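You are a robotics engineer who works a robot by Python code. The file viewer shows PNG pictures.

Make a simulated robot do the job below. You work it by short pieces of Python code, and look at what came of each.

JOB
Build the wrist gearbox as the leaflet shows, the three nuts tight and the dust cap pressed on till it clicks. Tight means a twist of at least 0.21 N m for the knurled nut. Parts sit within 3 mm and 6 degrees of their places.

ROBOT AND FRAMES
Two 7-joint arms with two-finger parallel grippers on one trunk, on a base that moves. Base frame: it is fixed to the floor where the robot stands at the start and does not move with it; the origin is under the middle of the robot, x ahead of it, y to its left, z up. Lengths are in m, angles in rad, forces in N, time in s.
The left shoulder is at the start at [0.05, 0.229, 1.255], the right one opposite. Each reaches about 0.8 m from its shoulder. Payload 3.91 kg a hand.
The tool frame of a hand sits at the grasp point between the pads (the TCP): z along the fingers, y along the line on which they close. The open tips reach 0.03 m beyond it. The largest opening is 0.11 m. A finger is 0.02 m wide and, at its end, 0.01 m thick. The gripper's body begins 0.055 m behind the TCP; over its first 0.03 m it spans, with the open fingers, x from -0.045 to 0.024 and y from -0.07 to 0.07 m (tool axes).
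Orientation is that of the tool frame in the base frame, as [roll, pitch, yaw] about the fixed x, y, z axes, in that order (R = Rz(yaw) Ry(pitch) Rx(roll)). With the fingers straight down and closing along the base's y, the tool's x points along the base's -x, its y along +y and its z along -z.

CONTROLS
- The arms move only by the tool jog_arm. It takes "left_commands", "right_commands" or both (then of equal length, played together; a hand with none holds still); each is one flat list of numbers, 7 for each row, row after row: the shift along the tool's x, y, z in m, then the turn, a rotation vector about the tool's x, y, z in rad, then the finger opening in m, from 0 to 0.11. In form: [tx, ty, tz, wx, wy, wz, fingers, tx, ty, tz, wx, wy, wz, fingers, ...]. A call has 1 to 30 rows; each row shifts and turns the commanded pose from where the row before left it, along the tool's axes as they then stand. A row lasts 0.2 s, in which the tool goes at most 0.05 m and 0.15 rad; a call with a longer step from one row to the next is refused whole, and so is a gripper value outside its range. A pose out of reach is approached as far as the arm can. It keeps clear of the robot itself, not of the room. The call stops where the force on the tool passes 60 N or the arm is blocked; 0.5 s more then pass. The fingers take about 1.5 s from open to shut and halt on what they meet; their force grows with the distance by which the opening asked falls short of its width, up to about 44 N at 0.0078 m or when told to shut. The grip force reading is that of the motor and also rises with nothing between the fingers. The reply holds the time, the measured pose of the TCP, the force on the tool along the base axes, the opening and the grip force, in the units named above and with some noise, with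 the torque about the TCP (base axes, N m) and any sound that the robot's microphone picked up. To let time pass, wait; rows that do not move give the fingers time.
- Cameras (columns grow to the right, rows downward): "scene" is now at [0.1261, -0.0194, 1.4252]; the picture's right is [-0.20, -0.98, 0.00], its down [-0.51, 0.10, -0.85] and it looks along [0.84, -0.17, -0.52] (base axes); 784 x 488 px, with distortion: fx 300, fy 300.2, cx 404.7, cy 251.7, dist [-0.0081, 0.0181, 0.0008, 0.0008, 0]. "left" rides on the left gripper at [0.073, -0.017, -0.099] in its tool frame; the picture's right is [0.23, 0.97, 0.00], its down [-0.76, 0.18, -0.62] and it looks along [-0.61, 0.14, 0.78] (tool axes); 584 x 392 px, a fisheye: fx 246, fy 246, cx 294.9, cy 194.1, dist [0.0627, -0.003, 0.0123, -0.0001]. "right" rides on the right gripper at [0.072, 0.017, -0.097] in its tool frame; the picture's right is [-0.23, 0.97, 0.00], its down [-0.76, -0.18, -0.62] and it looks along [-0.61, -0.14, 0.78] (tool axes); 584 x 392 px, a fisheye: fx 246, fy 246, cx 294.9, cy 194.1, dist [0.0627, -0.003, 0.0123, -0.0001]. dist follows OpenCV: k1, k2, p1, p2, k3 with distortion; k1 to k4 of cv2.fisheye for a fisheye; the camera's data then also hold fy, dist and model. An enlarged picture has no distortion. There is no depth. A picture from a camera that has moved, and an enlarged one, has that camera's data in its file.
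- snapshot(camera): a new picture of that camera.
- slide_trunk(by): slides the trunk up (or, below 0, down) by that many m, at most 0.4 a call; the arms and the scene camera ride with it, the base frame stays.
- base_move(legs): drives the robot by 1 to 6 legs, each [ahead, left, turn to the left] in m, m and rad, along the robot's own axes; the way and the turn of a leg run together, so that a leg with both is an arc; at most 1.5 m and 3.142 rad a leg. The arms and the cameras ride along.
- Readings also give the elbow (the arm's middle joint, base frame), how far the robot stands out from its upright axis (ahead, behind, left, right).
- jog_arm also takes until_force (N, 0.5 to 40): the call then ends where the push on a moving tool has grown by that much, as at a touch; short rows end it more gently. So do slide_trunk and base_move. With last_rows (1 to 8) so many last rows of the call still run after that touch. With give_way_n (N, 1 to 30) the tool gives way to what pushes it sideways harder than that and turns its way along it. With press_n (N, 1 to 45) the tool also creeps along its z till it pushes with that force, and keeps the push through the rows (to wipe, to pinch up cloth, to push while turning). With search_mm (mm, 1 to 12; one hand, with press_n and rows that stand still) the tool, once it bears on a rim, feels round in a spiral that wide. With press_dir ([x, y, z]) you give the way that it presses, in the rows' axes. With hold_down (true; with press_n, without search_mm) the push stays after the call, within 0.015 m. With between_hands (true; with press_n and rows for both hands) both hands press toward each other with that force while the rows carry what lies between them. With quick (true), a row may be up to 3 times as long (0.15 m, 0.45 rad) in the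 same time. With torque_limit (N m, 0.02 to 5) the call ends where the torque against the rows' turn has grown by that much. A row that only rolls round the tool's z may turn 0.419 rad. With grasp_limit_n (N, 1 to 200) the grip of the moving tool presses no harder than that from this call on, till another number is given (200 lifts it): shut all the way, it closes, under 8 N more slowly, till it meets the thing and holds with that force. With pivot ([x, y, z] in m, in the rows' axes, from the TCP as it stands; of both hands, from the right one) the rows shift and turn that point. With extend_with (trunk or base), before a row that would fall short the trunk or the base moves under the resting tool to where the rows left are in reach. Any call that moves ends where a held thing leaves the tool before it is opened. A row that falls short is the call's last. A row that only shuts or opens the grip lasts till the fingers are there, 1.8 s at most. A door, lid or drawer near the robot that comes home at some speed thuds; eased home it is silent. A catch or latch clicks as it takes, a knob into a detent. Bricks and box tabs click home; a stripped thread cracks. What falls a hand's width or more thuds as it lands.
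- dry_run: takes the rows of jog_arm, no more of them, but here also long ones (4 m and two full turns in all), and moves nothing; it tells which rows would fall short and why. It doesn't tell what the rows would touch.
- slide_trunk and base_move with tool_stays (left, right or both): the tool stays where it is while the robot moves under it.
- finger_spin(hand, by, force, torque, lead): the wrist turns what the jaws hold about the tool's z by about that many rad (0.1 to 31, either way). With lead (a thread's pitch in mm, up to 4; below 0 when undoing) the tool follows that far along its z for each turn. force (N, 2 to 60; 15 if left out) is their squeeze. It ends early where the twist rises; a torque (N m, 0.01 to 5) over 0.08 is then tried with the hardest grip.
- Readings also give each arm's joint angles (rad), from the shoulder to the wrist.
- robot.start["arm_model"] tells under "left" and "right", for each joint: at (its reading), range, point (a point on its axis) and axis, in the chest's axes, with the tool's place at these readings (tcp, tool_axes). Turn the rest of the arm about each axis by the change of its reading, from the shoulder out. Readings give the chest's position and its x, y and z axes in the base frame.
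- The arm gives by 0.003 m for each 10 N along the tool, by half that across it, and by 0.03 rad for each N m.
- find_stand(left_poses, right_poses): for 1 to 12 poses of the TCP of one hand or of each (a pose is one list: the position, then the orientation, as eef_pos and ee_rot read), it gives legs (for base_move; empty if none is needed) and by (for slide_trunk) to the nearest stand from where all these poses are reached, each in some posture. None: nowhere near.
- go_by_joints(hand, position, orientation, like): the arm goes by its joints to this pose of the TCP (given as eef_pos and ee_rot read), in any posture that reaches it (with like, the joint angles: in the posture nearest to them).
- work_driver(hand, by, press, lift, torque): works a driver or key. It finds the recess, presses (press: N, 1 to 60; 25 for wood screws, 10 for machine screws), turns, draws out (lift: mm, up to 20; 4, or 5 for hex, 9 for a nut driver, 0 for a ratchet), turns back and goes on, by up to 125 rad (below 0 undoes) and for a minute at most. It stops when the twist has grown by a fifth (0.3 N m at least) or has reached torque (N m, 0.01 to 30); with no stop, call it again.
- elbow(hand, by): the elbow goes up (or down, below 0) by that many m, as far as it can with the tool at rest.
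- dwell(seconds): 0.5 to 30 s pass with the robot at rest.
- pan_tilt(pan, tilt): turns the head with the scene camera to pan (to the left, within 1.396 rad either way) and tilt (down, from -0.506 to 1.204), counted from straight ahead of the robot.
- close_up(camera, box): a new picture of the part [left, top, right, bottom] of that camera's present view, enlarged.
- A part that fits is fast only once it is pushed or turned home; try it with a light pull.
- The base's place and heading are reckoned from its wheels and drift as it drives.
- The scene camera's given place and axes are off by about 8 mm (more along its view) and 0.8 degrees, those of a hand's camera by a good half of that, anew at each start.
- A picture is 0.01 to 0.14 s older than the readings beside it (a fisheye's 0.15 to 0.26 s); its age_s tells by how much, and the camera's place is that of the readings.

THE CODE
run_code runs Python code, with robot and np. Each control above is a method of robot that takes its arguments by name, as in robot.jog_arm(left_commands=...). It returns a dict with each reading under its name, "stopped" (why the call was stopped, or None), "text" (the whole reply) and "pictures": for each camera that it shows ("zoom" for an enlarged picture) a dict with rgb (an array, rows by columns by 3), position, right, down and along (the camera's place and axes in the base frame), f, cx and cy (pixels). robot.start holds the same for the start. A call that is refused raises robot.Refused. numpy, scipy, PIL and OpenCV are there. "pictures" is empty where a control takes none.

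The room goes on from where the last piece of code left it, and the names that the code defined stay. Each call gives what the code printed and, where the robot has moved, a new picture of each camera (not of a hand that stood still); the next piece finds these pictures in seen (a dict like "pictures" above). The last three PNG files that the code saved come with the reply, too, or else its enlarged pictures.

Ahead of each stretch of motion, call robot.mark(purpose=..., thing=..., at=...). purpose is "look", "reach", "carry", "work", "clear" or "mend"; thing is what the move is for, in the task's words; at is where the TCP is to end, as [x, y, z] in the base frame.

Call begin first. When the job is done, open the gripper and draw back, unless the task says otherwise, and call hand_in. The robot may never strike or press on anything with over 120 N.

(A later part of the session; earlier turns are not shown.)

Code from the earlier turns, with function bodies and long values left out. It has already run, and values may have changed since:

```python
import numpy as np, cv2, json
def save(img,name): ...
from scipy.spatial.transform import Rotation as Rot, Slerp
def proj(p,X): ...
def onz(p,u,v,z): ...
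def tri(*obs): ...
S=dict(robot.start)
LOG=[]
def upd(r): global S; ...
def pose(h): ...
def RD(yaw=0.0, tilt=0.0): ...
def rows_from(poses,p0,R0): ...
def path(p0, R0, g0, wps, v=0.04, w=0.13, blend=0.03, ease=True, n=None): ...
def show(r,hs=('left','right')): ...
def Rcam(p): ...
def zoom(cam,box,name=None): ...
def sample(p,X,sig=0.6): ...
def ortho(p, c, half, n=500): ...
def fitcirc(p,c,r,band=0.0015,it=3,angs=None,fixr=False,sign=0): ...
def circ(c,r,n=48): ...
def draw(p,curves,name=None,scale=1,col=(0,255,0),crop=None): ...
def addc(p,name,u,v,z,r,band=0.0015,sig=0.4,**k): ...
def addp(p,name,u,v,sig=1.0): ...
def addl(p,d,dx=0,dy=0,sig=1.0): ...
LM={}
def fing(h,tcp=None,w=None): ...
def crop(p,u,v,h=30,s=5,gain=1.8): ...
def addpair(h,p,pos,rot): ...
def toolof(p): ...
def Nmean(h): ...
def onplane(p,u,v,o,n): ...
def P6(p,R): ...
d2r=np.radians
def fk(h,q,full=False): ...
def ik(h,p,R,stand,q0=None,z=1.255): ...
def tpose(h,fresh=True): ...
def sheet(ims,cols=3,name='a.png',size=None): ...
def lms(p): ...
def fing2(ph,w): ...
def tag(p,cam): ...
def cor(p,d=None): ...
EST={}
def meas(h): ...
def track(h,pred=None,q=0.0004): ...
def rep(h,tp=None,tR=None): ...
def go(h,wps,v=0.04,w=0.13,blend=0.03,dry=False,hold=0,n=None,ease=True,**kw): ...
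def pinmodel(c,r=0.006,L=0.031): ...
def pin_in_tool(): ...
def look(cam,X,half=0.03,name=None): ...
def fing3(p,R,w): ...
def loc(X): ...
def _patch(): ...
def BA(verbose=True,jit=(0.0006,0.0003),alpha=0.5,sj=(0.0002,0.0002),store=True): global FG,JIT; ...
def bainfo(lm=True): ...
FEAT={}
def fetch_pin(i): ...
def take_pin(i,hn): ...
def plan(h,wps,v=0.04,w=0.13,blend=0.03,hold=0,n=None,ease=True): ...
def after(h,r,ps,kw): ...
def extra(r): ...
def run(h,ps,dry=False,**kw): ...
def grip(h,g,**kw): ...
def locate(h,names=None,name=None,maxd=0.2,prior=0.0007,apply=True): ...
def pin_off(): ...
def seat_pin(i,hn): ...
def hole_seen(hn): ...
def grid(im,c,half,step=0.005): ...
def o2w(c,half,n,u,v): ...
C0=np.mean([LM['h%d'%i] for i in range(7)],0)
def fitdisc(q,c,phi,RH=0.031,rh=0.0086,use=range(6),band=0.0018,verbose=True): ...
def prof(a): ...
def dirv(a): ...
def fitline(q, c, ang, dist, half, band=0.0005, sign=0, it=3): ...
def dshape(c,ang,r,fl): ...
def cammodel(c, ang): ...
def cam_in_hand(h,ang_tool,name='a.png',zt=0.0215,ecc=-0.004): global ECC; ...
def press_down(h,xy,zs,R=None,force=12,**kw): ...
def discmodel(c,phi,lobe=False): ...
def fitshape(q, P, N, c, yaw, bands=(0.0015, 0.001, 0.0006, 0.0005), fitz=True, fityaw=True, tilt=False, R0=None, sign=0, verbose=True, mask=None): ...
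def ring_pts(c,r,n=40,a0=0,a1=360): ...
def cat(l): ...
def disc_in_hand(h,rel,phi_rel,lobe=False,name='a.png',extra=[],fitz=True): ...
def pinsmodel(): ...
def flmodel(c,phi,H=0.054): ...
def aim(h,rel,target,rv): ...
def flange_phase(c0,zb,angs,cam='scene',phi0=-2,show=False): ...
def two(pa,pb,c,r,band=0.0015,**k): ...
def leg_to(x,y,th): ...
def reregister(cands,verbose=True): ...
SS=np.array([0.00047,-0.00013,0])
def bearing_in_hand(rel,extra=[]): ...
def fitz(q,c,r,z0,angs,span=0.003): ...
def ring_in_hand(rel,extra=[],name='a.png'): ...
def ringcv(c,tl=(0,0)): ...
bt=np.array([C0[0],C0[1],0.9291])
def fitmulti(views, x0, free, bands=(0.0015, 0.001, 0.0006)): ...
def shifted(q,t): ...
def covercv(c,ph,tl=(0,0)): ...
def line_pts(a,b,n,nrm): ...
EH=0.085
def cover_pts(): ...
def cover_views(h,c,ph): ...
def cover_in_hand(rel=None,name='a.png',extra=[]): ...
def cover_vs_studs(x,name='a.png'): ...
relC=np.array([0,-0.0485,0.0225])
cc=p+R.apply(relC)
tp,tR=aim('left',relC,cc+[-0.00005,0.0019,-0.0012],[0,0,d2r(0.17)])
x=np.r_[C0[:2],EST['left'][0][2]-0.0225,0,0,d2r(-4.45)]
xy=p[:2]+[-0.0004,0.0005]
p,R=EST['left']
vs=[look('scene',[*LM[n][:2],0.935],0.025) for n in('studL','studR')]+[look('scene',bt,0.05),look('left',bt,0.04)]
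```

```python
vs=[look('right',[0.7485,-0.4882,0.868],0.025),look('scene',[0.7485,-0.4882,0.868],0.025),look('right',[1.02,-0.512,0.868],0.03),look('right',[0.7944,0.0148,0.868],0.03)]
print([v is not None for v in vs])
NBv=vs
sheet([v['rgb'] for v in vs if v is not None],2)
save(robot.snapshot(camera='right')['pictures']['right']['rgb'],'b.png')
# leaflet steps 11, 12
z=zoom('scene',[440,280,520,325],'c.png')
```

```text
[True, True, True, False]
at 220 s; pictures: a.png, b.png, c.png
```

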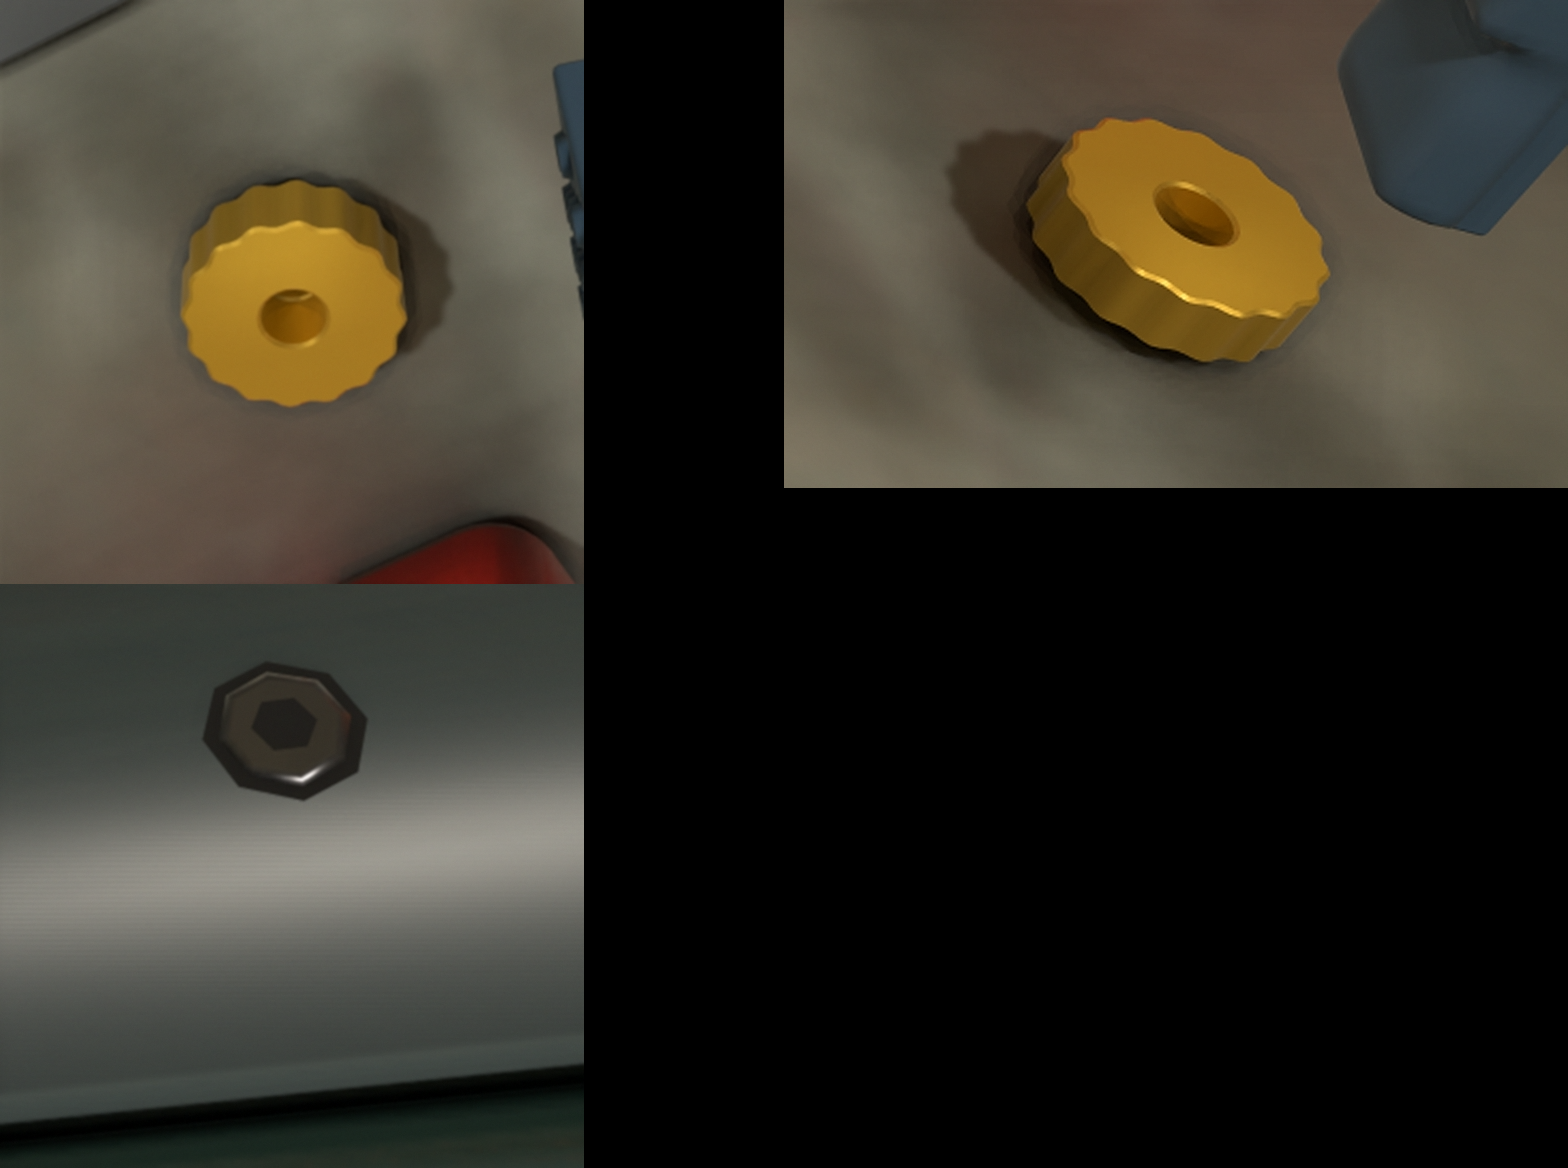

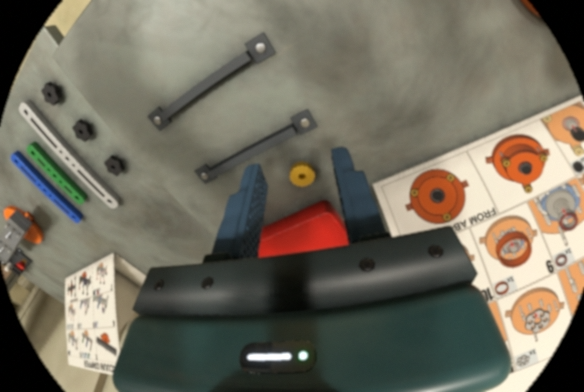

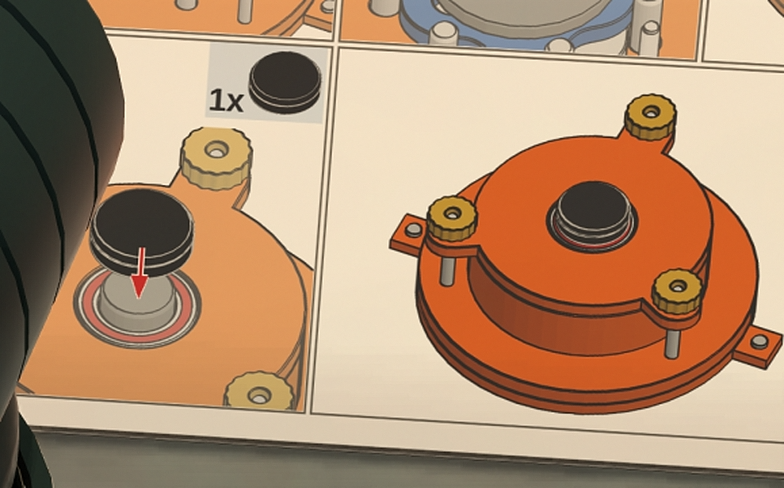

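```python
a,b=cor(NBv[0]),shifted(cor(NBv[1]),-SS)
X=tri((a,294,318),(b,1197-784,213)); print(X)
X=X[0] if isinstance(X,tuple) else X
for q in(a,b):
    c,r,e,E=fitcirc(q,X,0.0145,band=0.0015); print('outer',c,r,e)
    c,r,e,E=fitcirc(q,X,0.0045,band=0.001); print('hole',c,r,e)
save(np.hstack([ortho(q,X,0.02,600) for q in(a,b)]),'a.png')
cv=[circ(X,0.015),circ(X-[0,0,0.009],0.015),circ(X,0.0041),circ(X-[0,0,0.015],0.009)]
sheet([draw(q,cv) for q in(a,b)],2,'b.png')
```

```text
(array([ 0.7474, -0.4873,  0.8765]), array([0.0001, 0.0001]))
outer [ 0.7469 -0.4873  0.8765] 0.014606372987421807 0.0002450658174068202
hole [ 0.747  -0.4872  0.8765] 0.004362366265274564 2.6200420283136513e-05
outer [ 0.7473 -0.4865  0.8765] 0.014613477634669036 0.00023230399693262033
hole [ 0.7472 -0.4867  0.8765] 0.004354518290736258 2.6576262144685243e-05
at 220 s; pictures: a.png, b.png
```

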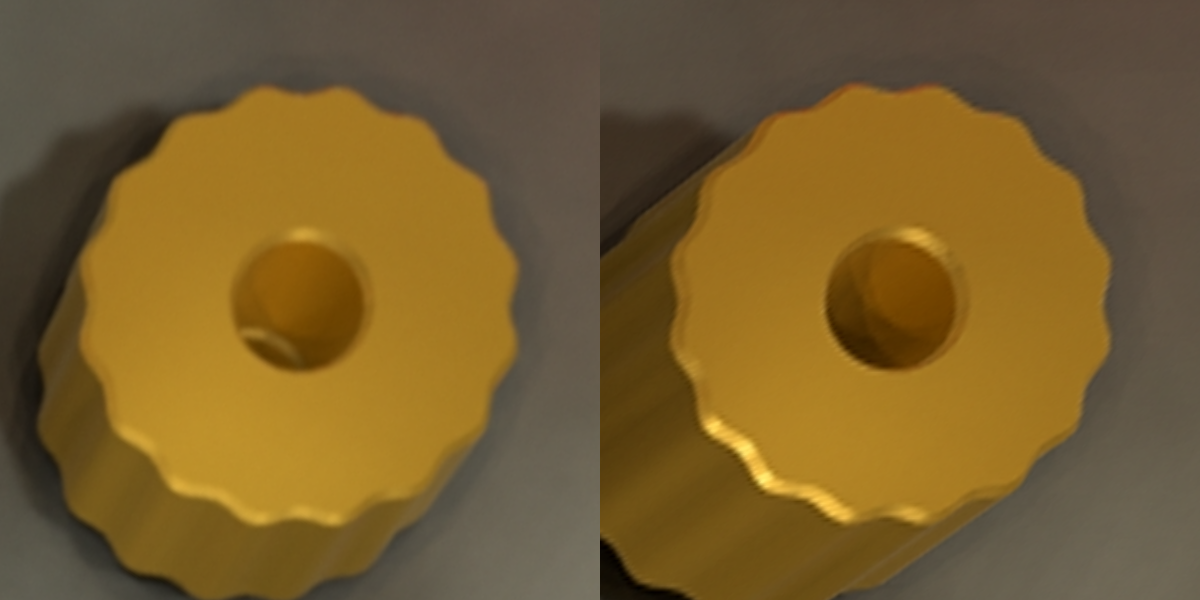

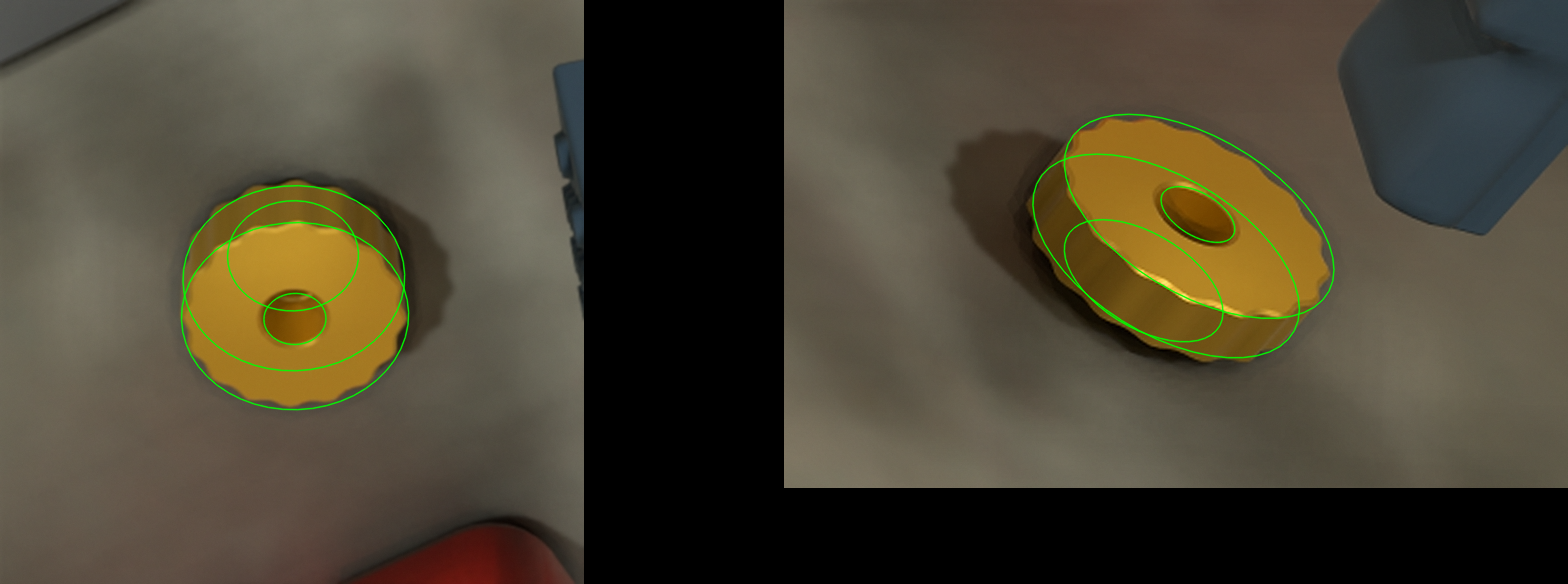

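```python
nutB=np.array([0.7471,-0.4870,0.8765]); nutA=np.array([0.7944,0.0148,0.8765])
p,R=EST['left']
robot.mark(purpose='reach',thing='knurled nut',at=[0.7944,0.0148,0.8955])
RA=RD(d2r(-15))
wps=[(p+[0.002,0.003,0.016],None,0.054),(np.array([0.755,0.002,0.985]),RA,0.046),(np.array([0.7944,0.0148,0.928]),RA,0.046)]
r=go('left',wps,v=0.04,blend=0.02,hold=2)
vA=look('left',nutA,0.025); q=cor(vA)
def nutfit(q,X,free=[0,1,2]):
    P,N=cat([ring_pts([0,0,-0.0003],0.00436,40)]); x=fitmulti([(q,P,N)],[*X,0,0,0],[0,1],bands=(0.003,0.002,0.001,0.0006))
    c,r,e,E=fitcirc(q,x[:3],0.00436,band=0.0007); c2,r2,e2,E=fitcirc(q,x[:3],0.0146,band=0.0012); print('  hole',c,round(r*1e3,2),round(e*1e3,3),'outer',c2,round(r2*1e3,2))
    return c
c=nutfit(q,nutA)
vs=[look('scene',C0+[0,0,0.048],0.05),look('scene',LM['studF'],0.03)]
sheet([draw(q,[circ(c,0.00436),circ(c,0.015)])]+[v['rgb'] for v in vs],2)
```

```text
left t=222.4 est [0.7943 0.015  0.9276] rot [  0.2   -0.19 -15.15] F [0.2, -0.3, -0.4] T [0.03, -0.01, 0.0] w 0.0462 gf 0.0
    cam-aim [-0.6  0.4 -0.2] read-aim [ 0.   0.6 -1.3] rot mrad [ 3.  -3.7 -2.6] q [ 1.02  1.13 -1.35  1.91  1.25 -1.38  1.14]
  multi [0.7946 0.0151 0.8765] rot deg [0. 0. 0.] med 0.035 n 40
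  hole [0.7944 0.0151 0.8765] 4.32 0.015 outer [0.7943 0.0151 0.8765] 14.61
at 222 s; pictures: scene, left, a.png
```

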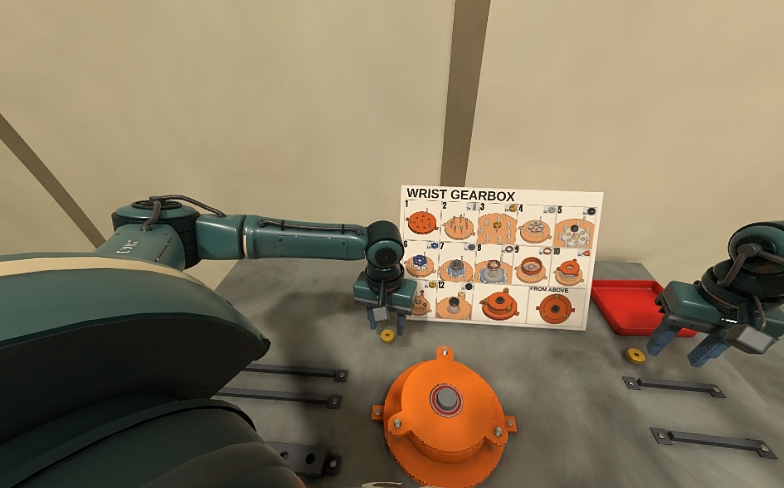

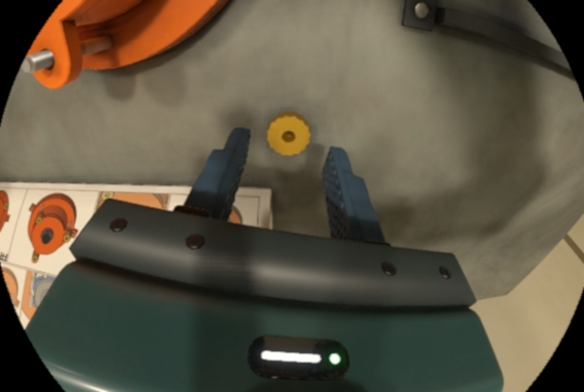

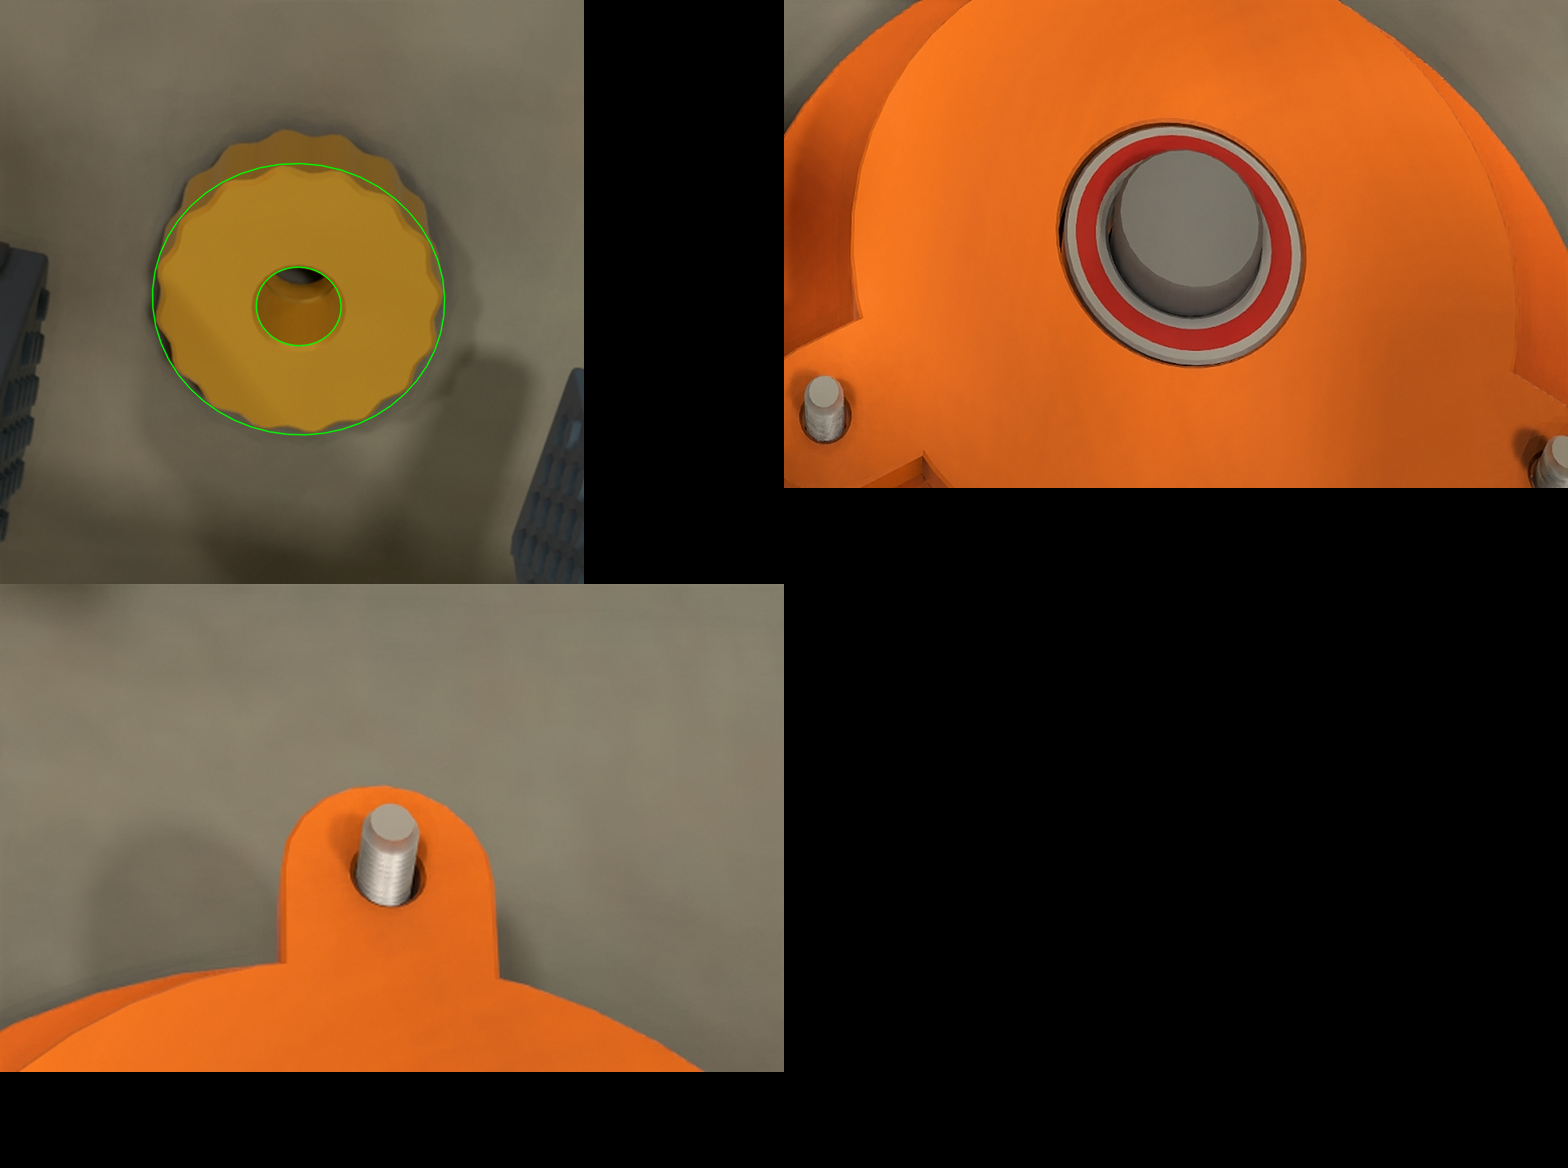

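```python
ph=-4.45
vsS=[look('scene',[*(C0[:2]+0.082*dirv(ph+a)[:2]),0.929],0.018) for a in(0,120,240)]+[look('scene',bt,0.03)]
P,N=cat([ring_pts([0,0,-0.0006],0.0263,60)]+[ring_pts(EH*dirv(a)-[0,0,0.0006],0.015,20,a-70,a+70) for a in(0,120,240)])
x=np.r_[C0[:2],0.9291,0,0,d2r(ph)]
xs=fitmulti([(shifted(cor(v),-SS),P,N) for v in vsS],x,[0,1,2,3,4,5],bands=(0.001,0.0006))
cv=[Rot.from_rotvec(x[3:]).apply(a)+x[:3] for a in covercv(np.array([0,0,-0.0006]),0)]
vF=look('left',[*LM['studF'][:2],0.925],0.025)
cvF=cv+[circ(LM['studF'],0.003),circ([*LM['studF'][:2],0.9191],0.015)]
sheet([draw(shifted(cor(v),-SS),cv+[circ(LM[n],0.003) for n in('studF','studL','studR')]) for v in vsS]+[draw(cor(vF),cvF)],2)
```

```text
multi [ 0.6305 -0.087   0.9303] rot deg [-0.18  0.25 -4.8 ] med 0.104 n 120
at 222 s; pictures: a.png
```

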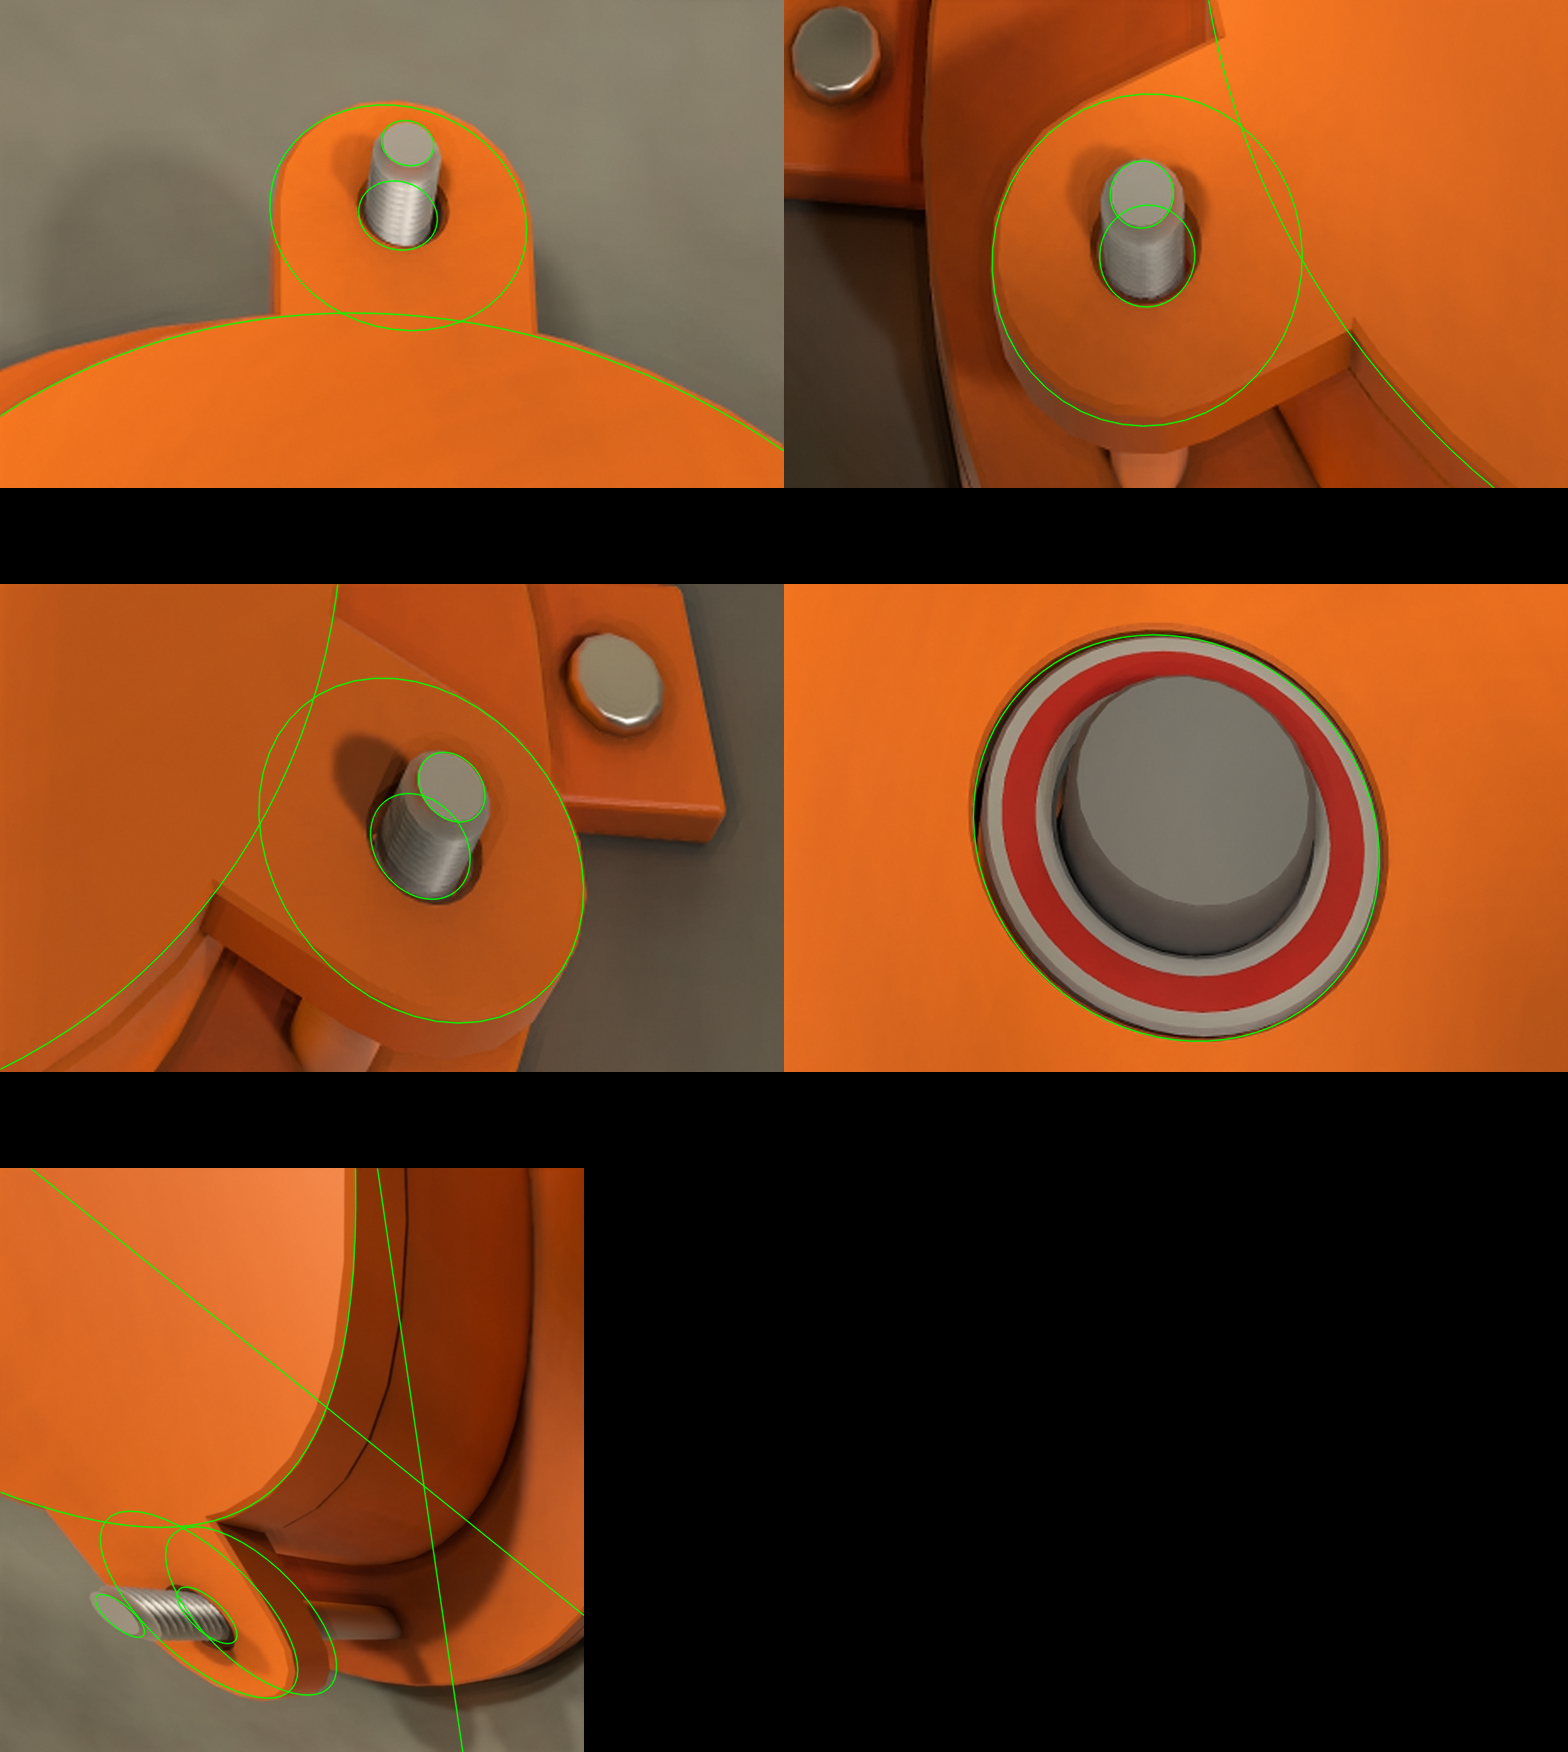

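```python
r=go('left',[(np.array([c[0],c[1],0.8958]),None,0.040)],v=0.02,hold=0)
r=grip('left',0.018)
r=upd(robot.dwell(seconds=0.5)) if False else r
p,R=EST['left']; vA=look('left',p-[0,0,0.019],0.028); q=cor(vA); c2=nutfit(q,np.r_[p[:2],0.8765]); print('nut in tool',R.inv().apply(c2-p)*1000)
sheet([draw(q,[circ(c2,0.00436),circ(c2,0.015)]),look('scene',nutA,0.03)['rgb']],2)
```

```text
left t=223.7 est [0.7946 0.0151 0.8959] rot [  0.18  -0.17 -15.02] F [-0.9, 0.1, 0.8] T [0.0, -0.04, -0.01] w 0.0402 gf 0.1
    cam-aim [-0.2 -0.  -0.1] read-aim [1.2 0.2 0.4] rot mrad [ 2.6 -3.3 -0.3] q [ 0.97  1.1  -1.38  1.86  1.21 -1.32  1.13]
left t=224.2 est [0.7947 0.0152 0.8958] rot [  0.19  -0.16 -15.02] F [-0.1, 0.6, 0.1] T [0.02, -0.01, 0.0] w 0.0279 gf 41.8
    cam-aim [-0.3  0.1 -0.2] read-aim [1.1 0.4 0.1] rot mrad [ 2.9 -3.3 -0.3] q [ 0.97  1.1  -1.38  1.86  1.21 -1.32  1.13]
  multi [0.7944 0.0151 0.8765] rot deg [0. 0. 0.] med 0.04 n 40
  hole [0.7942 0.015  0.8765] 4.4 0.053 outer [0.7944 0.0151 0.8765] 14.26
nut in tool [ 0.4547 -0.325  19.3467]
at 224 s; pictures: scene, left, a.png
```

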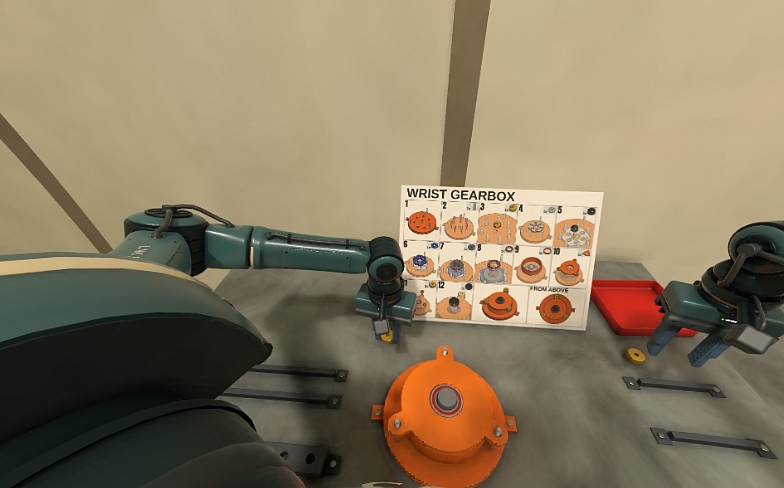

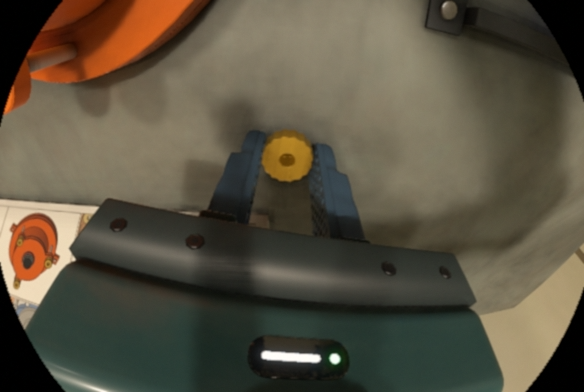

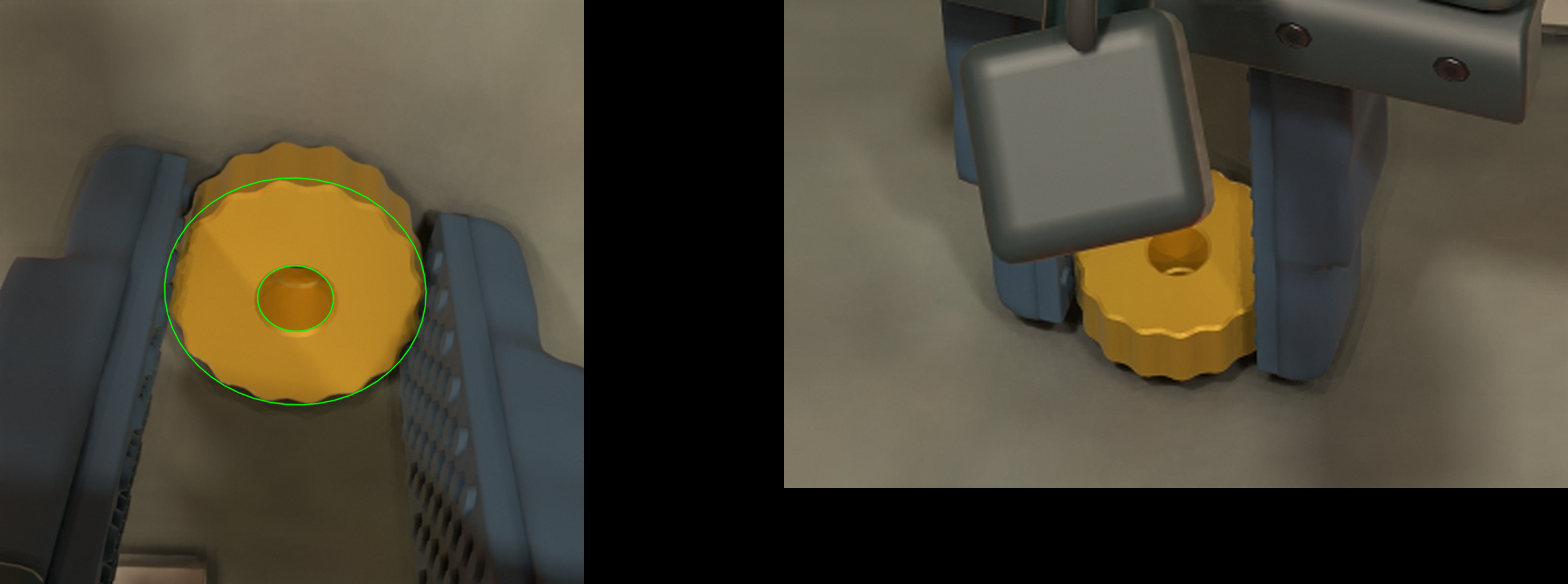

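```python
sF=LM['studF']; p,R=EST['left']
robot.mark(purpose='carry',thing='knurled nut',at=[float(sF[0]),float(sF[1]),0.972])
hv=np.array([sF[0]+0.014,sF[1]+0.004,0.989])
RF=RD(d2r(-5))
r=go('left',[(p+[-0.002,-0.003,0.04],None,None),(np.array([0.76,-0.04,0.992]),RF,None),(hv,RF,None)],v=0.04,blend=0.03,hold=2)
def nut_vs_stud(h,n,name='a.png',dz=0.0193):
    p,R=EST[h]; X=p+R.apply([0,0,dz]); q=cor(look(h,X,0.024)); c=nutfit(q,X); rel=R.inv().apply(c-p); print('nut in tool',rel*1000)
    v=look(h,LM[n],0.012); qs=cor(v); r0,band,sg=FEAT[n]; best=None
    for off in [(a*1e-3,b*1e-3) for a in(-2,-1,0,1,2) for b in(-2,-1,0,1,2)]:
        cs,rr,e,E=fitcirc(qs,LM[n]+[*off,0],r0,band=band,it=4,sign=sg); sc=e+abs(rr-r0)*0.3
        if best is None or sc<best[0]: best=(sc,cs,rr,e)
    _,cs,rr,e=best; print('stud',cs,'vs LM',(cs-LM[n])*1000,'r',rr,r0,'e',e)
    ims=[draw(q,[circ(c,0.00436),circ(c,0.015),circ(c-[0,0,0.011],0.015)]),draw(qs,[circ(cs,rr)])]
    v=look('scene',(X+LM[n])/2,0.03)
    if v is not None: ims.append(draw(shifted(cor(v),-SS),[circ(c,0.00436),circ(c-[0,0,0.016],0.009),circ(LM[n],0.003)]))
    sheet(ims,3,name); return rel,cs
rel,cs=nut_vs_stud('left','studF')
```

```text
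left t=226.2 est [ 0.7302 -0.09    0.9889] rot [-0.06 -0.08 -4.96] F [-0.6, 0.0, -0.3] T [0.02, -0.02, 0.01] w 0.0278 gf 41.3
    cam-aim [ 1.3 -0.9  0.4] read-aim [ 0.5 -0.6 -0.8] rot mrad [-1.1 -1.4  0.7] q [ 1.17  0.83 -1.32  1.98  1.3  -1.63  1.64]
  multi [ 0.7299 -0.0902  0.9696] rot deg [0. 0. 0.] med 0.038 n 40
  hole [ 0.7297 -0.0902  0.9696] 4.32 0.012 outer [ 0.7298 -0.0901  0.9696] 14.18
nut in tool [ 0.4585 -0.1328 19.2995]
stud [ 0.7162 -0.0923  0.9423] vs LM [0.4418 1.3795 0.    ] r 0.0030322904273588974 0.003 e 3.7361711890021186e-05
at 226 s; pictures: scene, left
```

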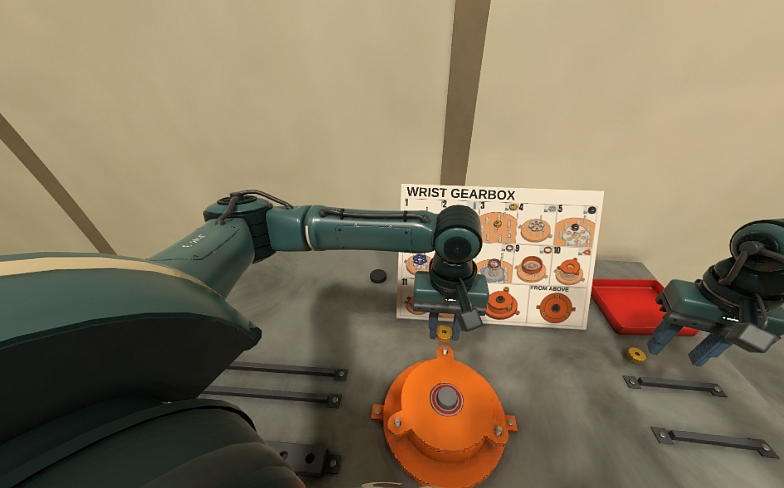

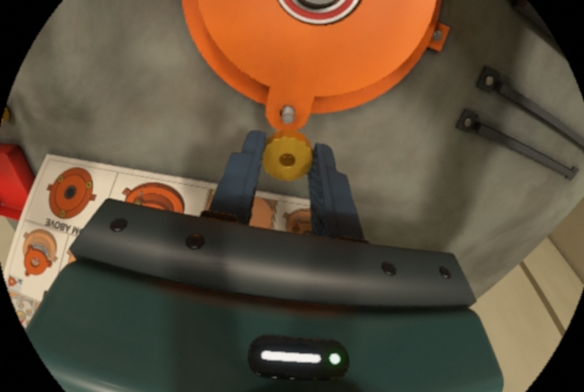

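```python
rel,cs=nut_vs_stud('left','studF','b.png')
p,R=EST['left']; X=p+R.apply(rel)
q=shifted(cor(look('scene',X,0.024)),-SS); cN=nutfit(q,X); print('scene nut - hand nut',(cN-X)*1000)
q=shifted(cor(look('scene',LM['studF'],0.012)),-SS); c3,rr,e,E=fitcirc(q,LM['studF'],0.003,band=0.001,it=4,sign=FEAT['studF'][2]); print('scene stud',(c3-LM['studF'])*1000,rr,e)
print('needed shift: hand',(cs-X)[:2]*1000,'scene',(c3-cN)[:2]*1000)
```

```text
  multi [ 0.7299 -0.0902  0.9696] rot deg [0. 0. 0.] med 0.036 n 40
  hole [ 0.7297 -0.0902  0.9696] 4.32 0.016 outer [ 0.7298 -0.0901  0.9696] 14.19
nut in tool [ 0.4615 -0.1346 19.2995]
stud [ 0.7162 -0.0923  0.9423] vs LM [0.4405 1.38   0.    ] r 0.0030329972398906004 0.003 e 3.963626310803884e-05
  multi [ 0.7293 -0.0911  0.9696] rot deg [0. 0. 0.] med 0.025 n 40
  hole [ 0.7291 -0.091   0.9696] 4.37 0.021 outer [ 0.7291 -0.091   0.9696] 14.33
scene nut - hand nut [-0.6238 -0.8777  0.    ]
scene stud [-0.1942 -0.1116  0.    ] 0.0029636030833334747 1.9241692207899426e-05
needed shift: hand [-13.5494  -2.1255] scene [-13.5604  -2.7394]
at 226 s; pictures: none, as the robot has not moved
```

```python
p,R=EST['left']; xy=p[:2]+[-0.01355,-0.0024]
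r=go('left',[(np.r_[xy,0.9815],None,None)],v=0.008,hold=1)
r=press_down('left',xy,list(np.arange(0.9795,0.9625,-0.002)),force=4)
p,R=EST['left']; X=p+R.apply(rel)
print('nut top',X,'bottom below the stud tip mm',(0.9423-(X[2]-0.016))*1000)
sheet([look('left',X,0.024)['rgb'],look('scene',X,0.026)['rgb']],2)
```

```text
left t=227.2 est [ 0.7162 -0.0929  0.9814] rot [ 0.06 -0.03 -5.  ] F [0.0, -0.2, -1.0] T [-0.03, -0.02, 0.0] w 0.0278 gf 41.0
    cam-aim [-1.6 -1.   0.1] read-aim [-0.7 -1.6 -0.6] rot mrad [ 1.  -0.5  0. ] q [ 1.15  0.82 -1.33  2.    1.28 -1.62  1.68]
   >> stopped in row 4 (left hand): the force on the tool changed by as much as was asked; the commanded pose now lies on the row's line, as far along as the tool got | 
left t=228.6 est [ 0.7157 -0.0928  0.9777] rot [-0.06 -0.06 -4.93] F [-1.2, -0.3, -0.5] T [0.0, 0.04, 0.0] w 0.0278 gf 41.7
    cam-aim [-1.5 -0.2 15. ] read-aim [-0.2 -0.6 13.4] rot mrad [-1.1 -1.1  1.3] q [ 1.14  0.82 -1.34  2.    1.27 -1.61  1.68]
nut top [ 0.7153 -0.0929  0.9584] bottom below the stud tip mm -0.0842832210672384
at 229 s; pictures: scene, left, a.png
```

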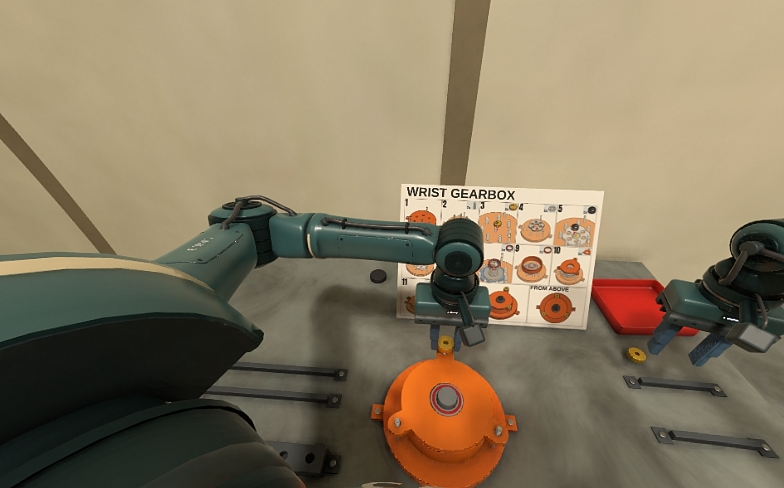

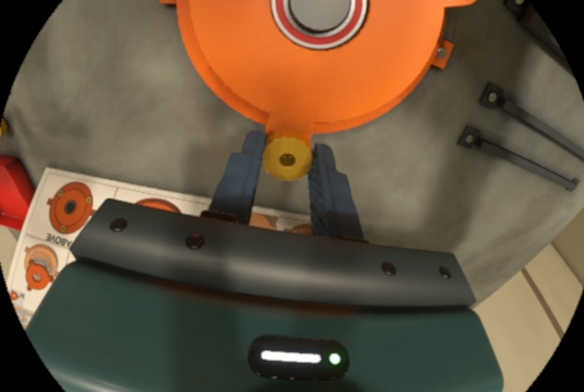

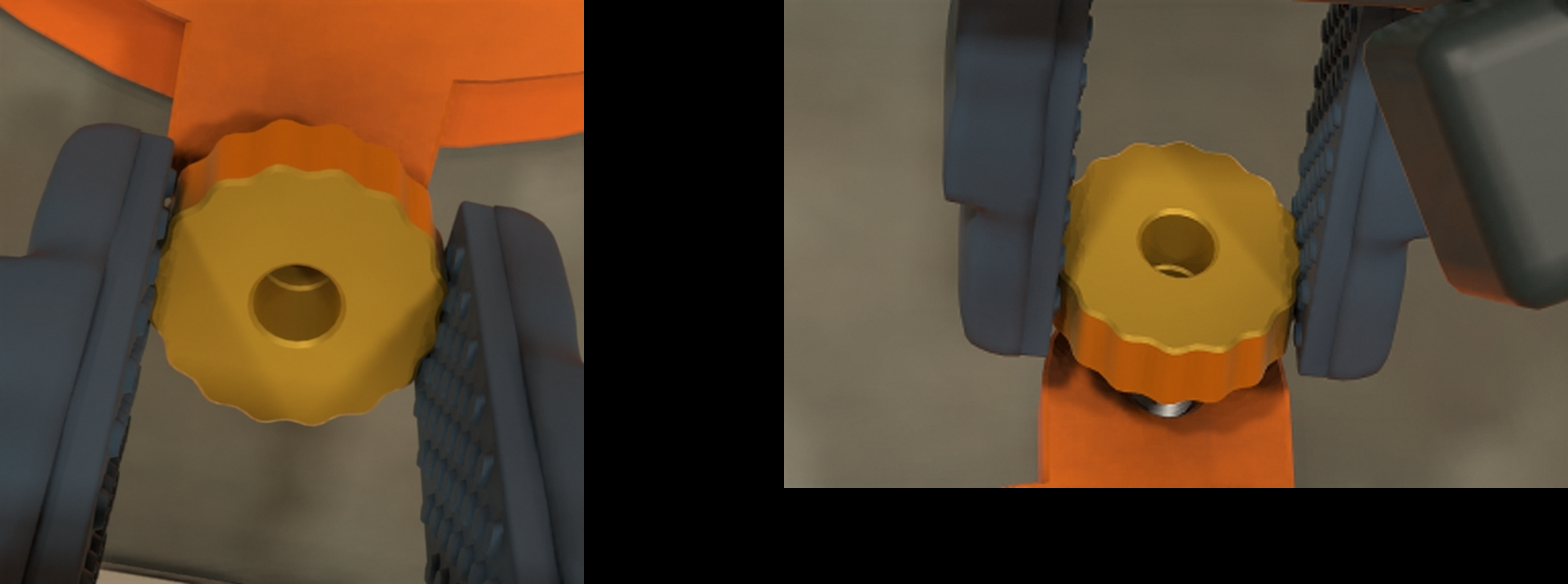

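```python
p,R=EST['left']; X=p+R.apply(rel)
q=shifted(cor(look('scene',X,0.024)),-SS); cN=nutfit(q,X); print('scene nut - stud',(cN-c3)*1000)
qh=cor(look('left',X,0.024)); cH=nutfit(qh,X); print('hand nut in tool',R.inv().apply(cH-p)*1000)
qb=cor(look('left',bt,0.03)); xb=fitmulti([(qb,*cat([ring_pts([0,0,-0.0006],0.0263,60)]))],[0.6305,-0.087,0.9291,0,0,0],[0,1],bands=(0.0015,0.001,0.0005))
print(LOG[-1]); 
sheet([draw(q,[circ(cN,0.00436),circ(cN-[0,0,0.016],0.004),circ(c3,0.003),circ([*c3[:2],0.9291],0.004)]),draw(qb,[circ(xb[:3]-[0,0,0.0006],0.0263)])],2)
```

```text
multi [ 0.7148 -0.0931  0.9584] rot deg [0. 0. 0.] med 0.02 n 40
  hole [ 0.7146 -0.093   0.9584] 4.36 0.021 outer [ 0.7147 -0.0933  0.9584] 14.45
scene nut - stud [-0.9503  0.7358 16.1183]
  multi [ 0.7155 -0.0929  0.9584] rot deg [0. 0. 0.] med 0.04 n 40
  hole [ 0.7153 -0.093   0.9584] 4.31 0.012 outer [ 0.7153 -0.093   0.9584] 14.18
hand nut in tool [ 0.4653 -0.1517 19.2995]
  multi [ 0.6303 -0.088   0.9291] rot deg [0. 0. 0.] med 0.142 n 37
{'stopped': "stopped in row 4 (left hand): the force on the tool changed by as much as was asked; the commanded pose now lies on the row's line, as far along as the tool got", 'clock': 228.6, 'left_eef_pos': [0.7164, -0.093, 0.9769], 'left_ee_rot': [3.141, 0.001, 3.056], 'left_contact_force': [-1.2, -0.3, -0.5], 'left_wrist_torque': [0.0, 0.04, 0.0], 'left_gripper_width': 0.0278, 'left_finger_force': 41.7, 'left_joint angles': [1.138, 0.815, -1.335, 2.002, 1.269, -1.613, 1.679], 'left_elbow': [0.7555, 0.2085, 1.1592], 'right_eef_pos': [0.6799, -0.4496, 1.0079], 'right_ee_rot': [-3.14, 0.002, 2.793], 'right_contact_force': [-0.5, 0.8, 0.7], 'right_wrist_torque': [-0.01, -0.01, -0.01], 'right_gripper_width': 0.0443, 'right_finger_force': 0.0, 'right_joint angles':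 [1.422, 0.38, -1.482, 1.133, -1.712, 1.541, -2.663], 'right_elbow': [0.38, -0.4684, 1.2092], "left joints allow a turn about the tool's z of": [4.712, -1.396], 'trunk travel left (down, up)': [-0.471, 0.032], 'robot x, y, heading': [0.2906, -0.0043, -0.617], 'stands out': [0.624, 0.295, 0.506, 0.391], 'chest position': [0.2891, -0.0045, 1.2506], 'chest axes': [[0.8149, -0.5796, -0.0001], [0.5796, 0.8149, 0.0001], [0.0, -0.0001, 1.0]], 'head pan, tilt': [0.618, 0.661], 'stopped in row 4 (left hand)': "the force on the tool changed by as much as was asked; the commanded pose now lies on the row's line, as far along as the tool got"}
at 229 s; pictures: a.png
```

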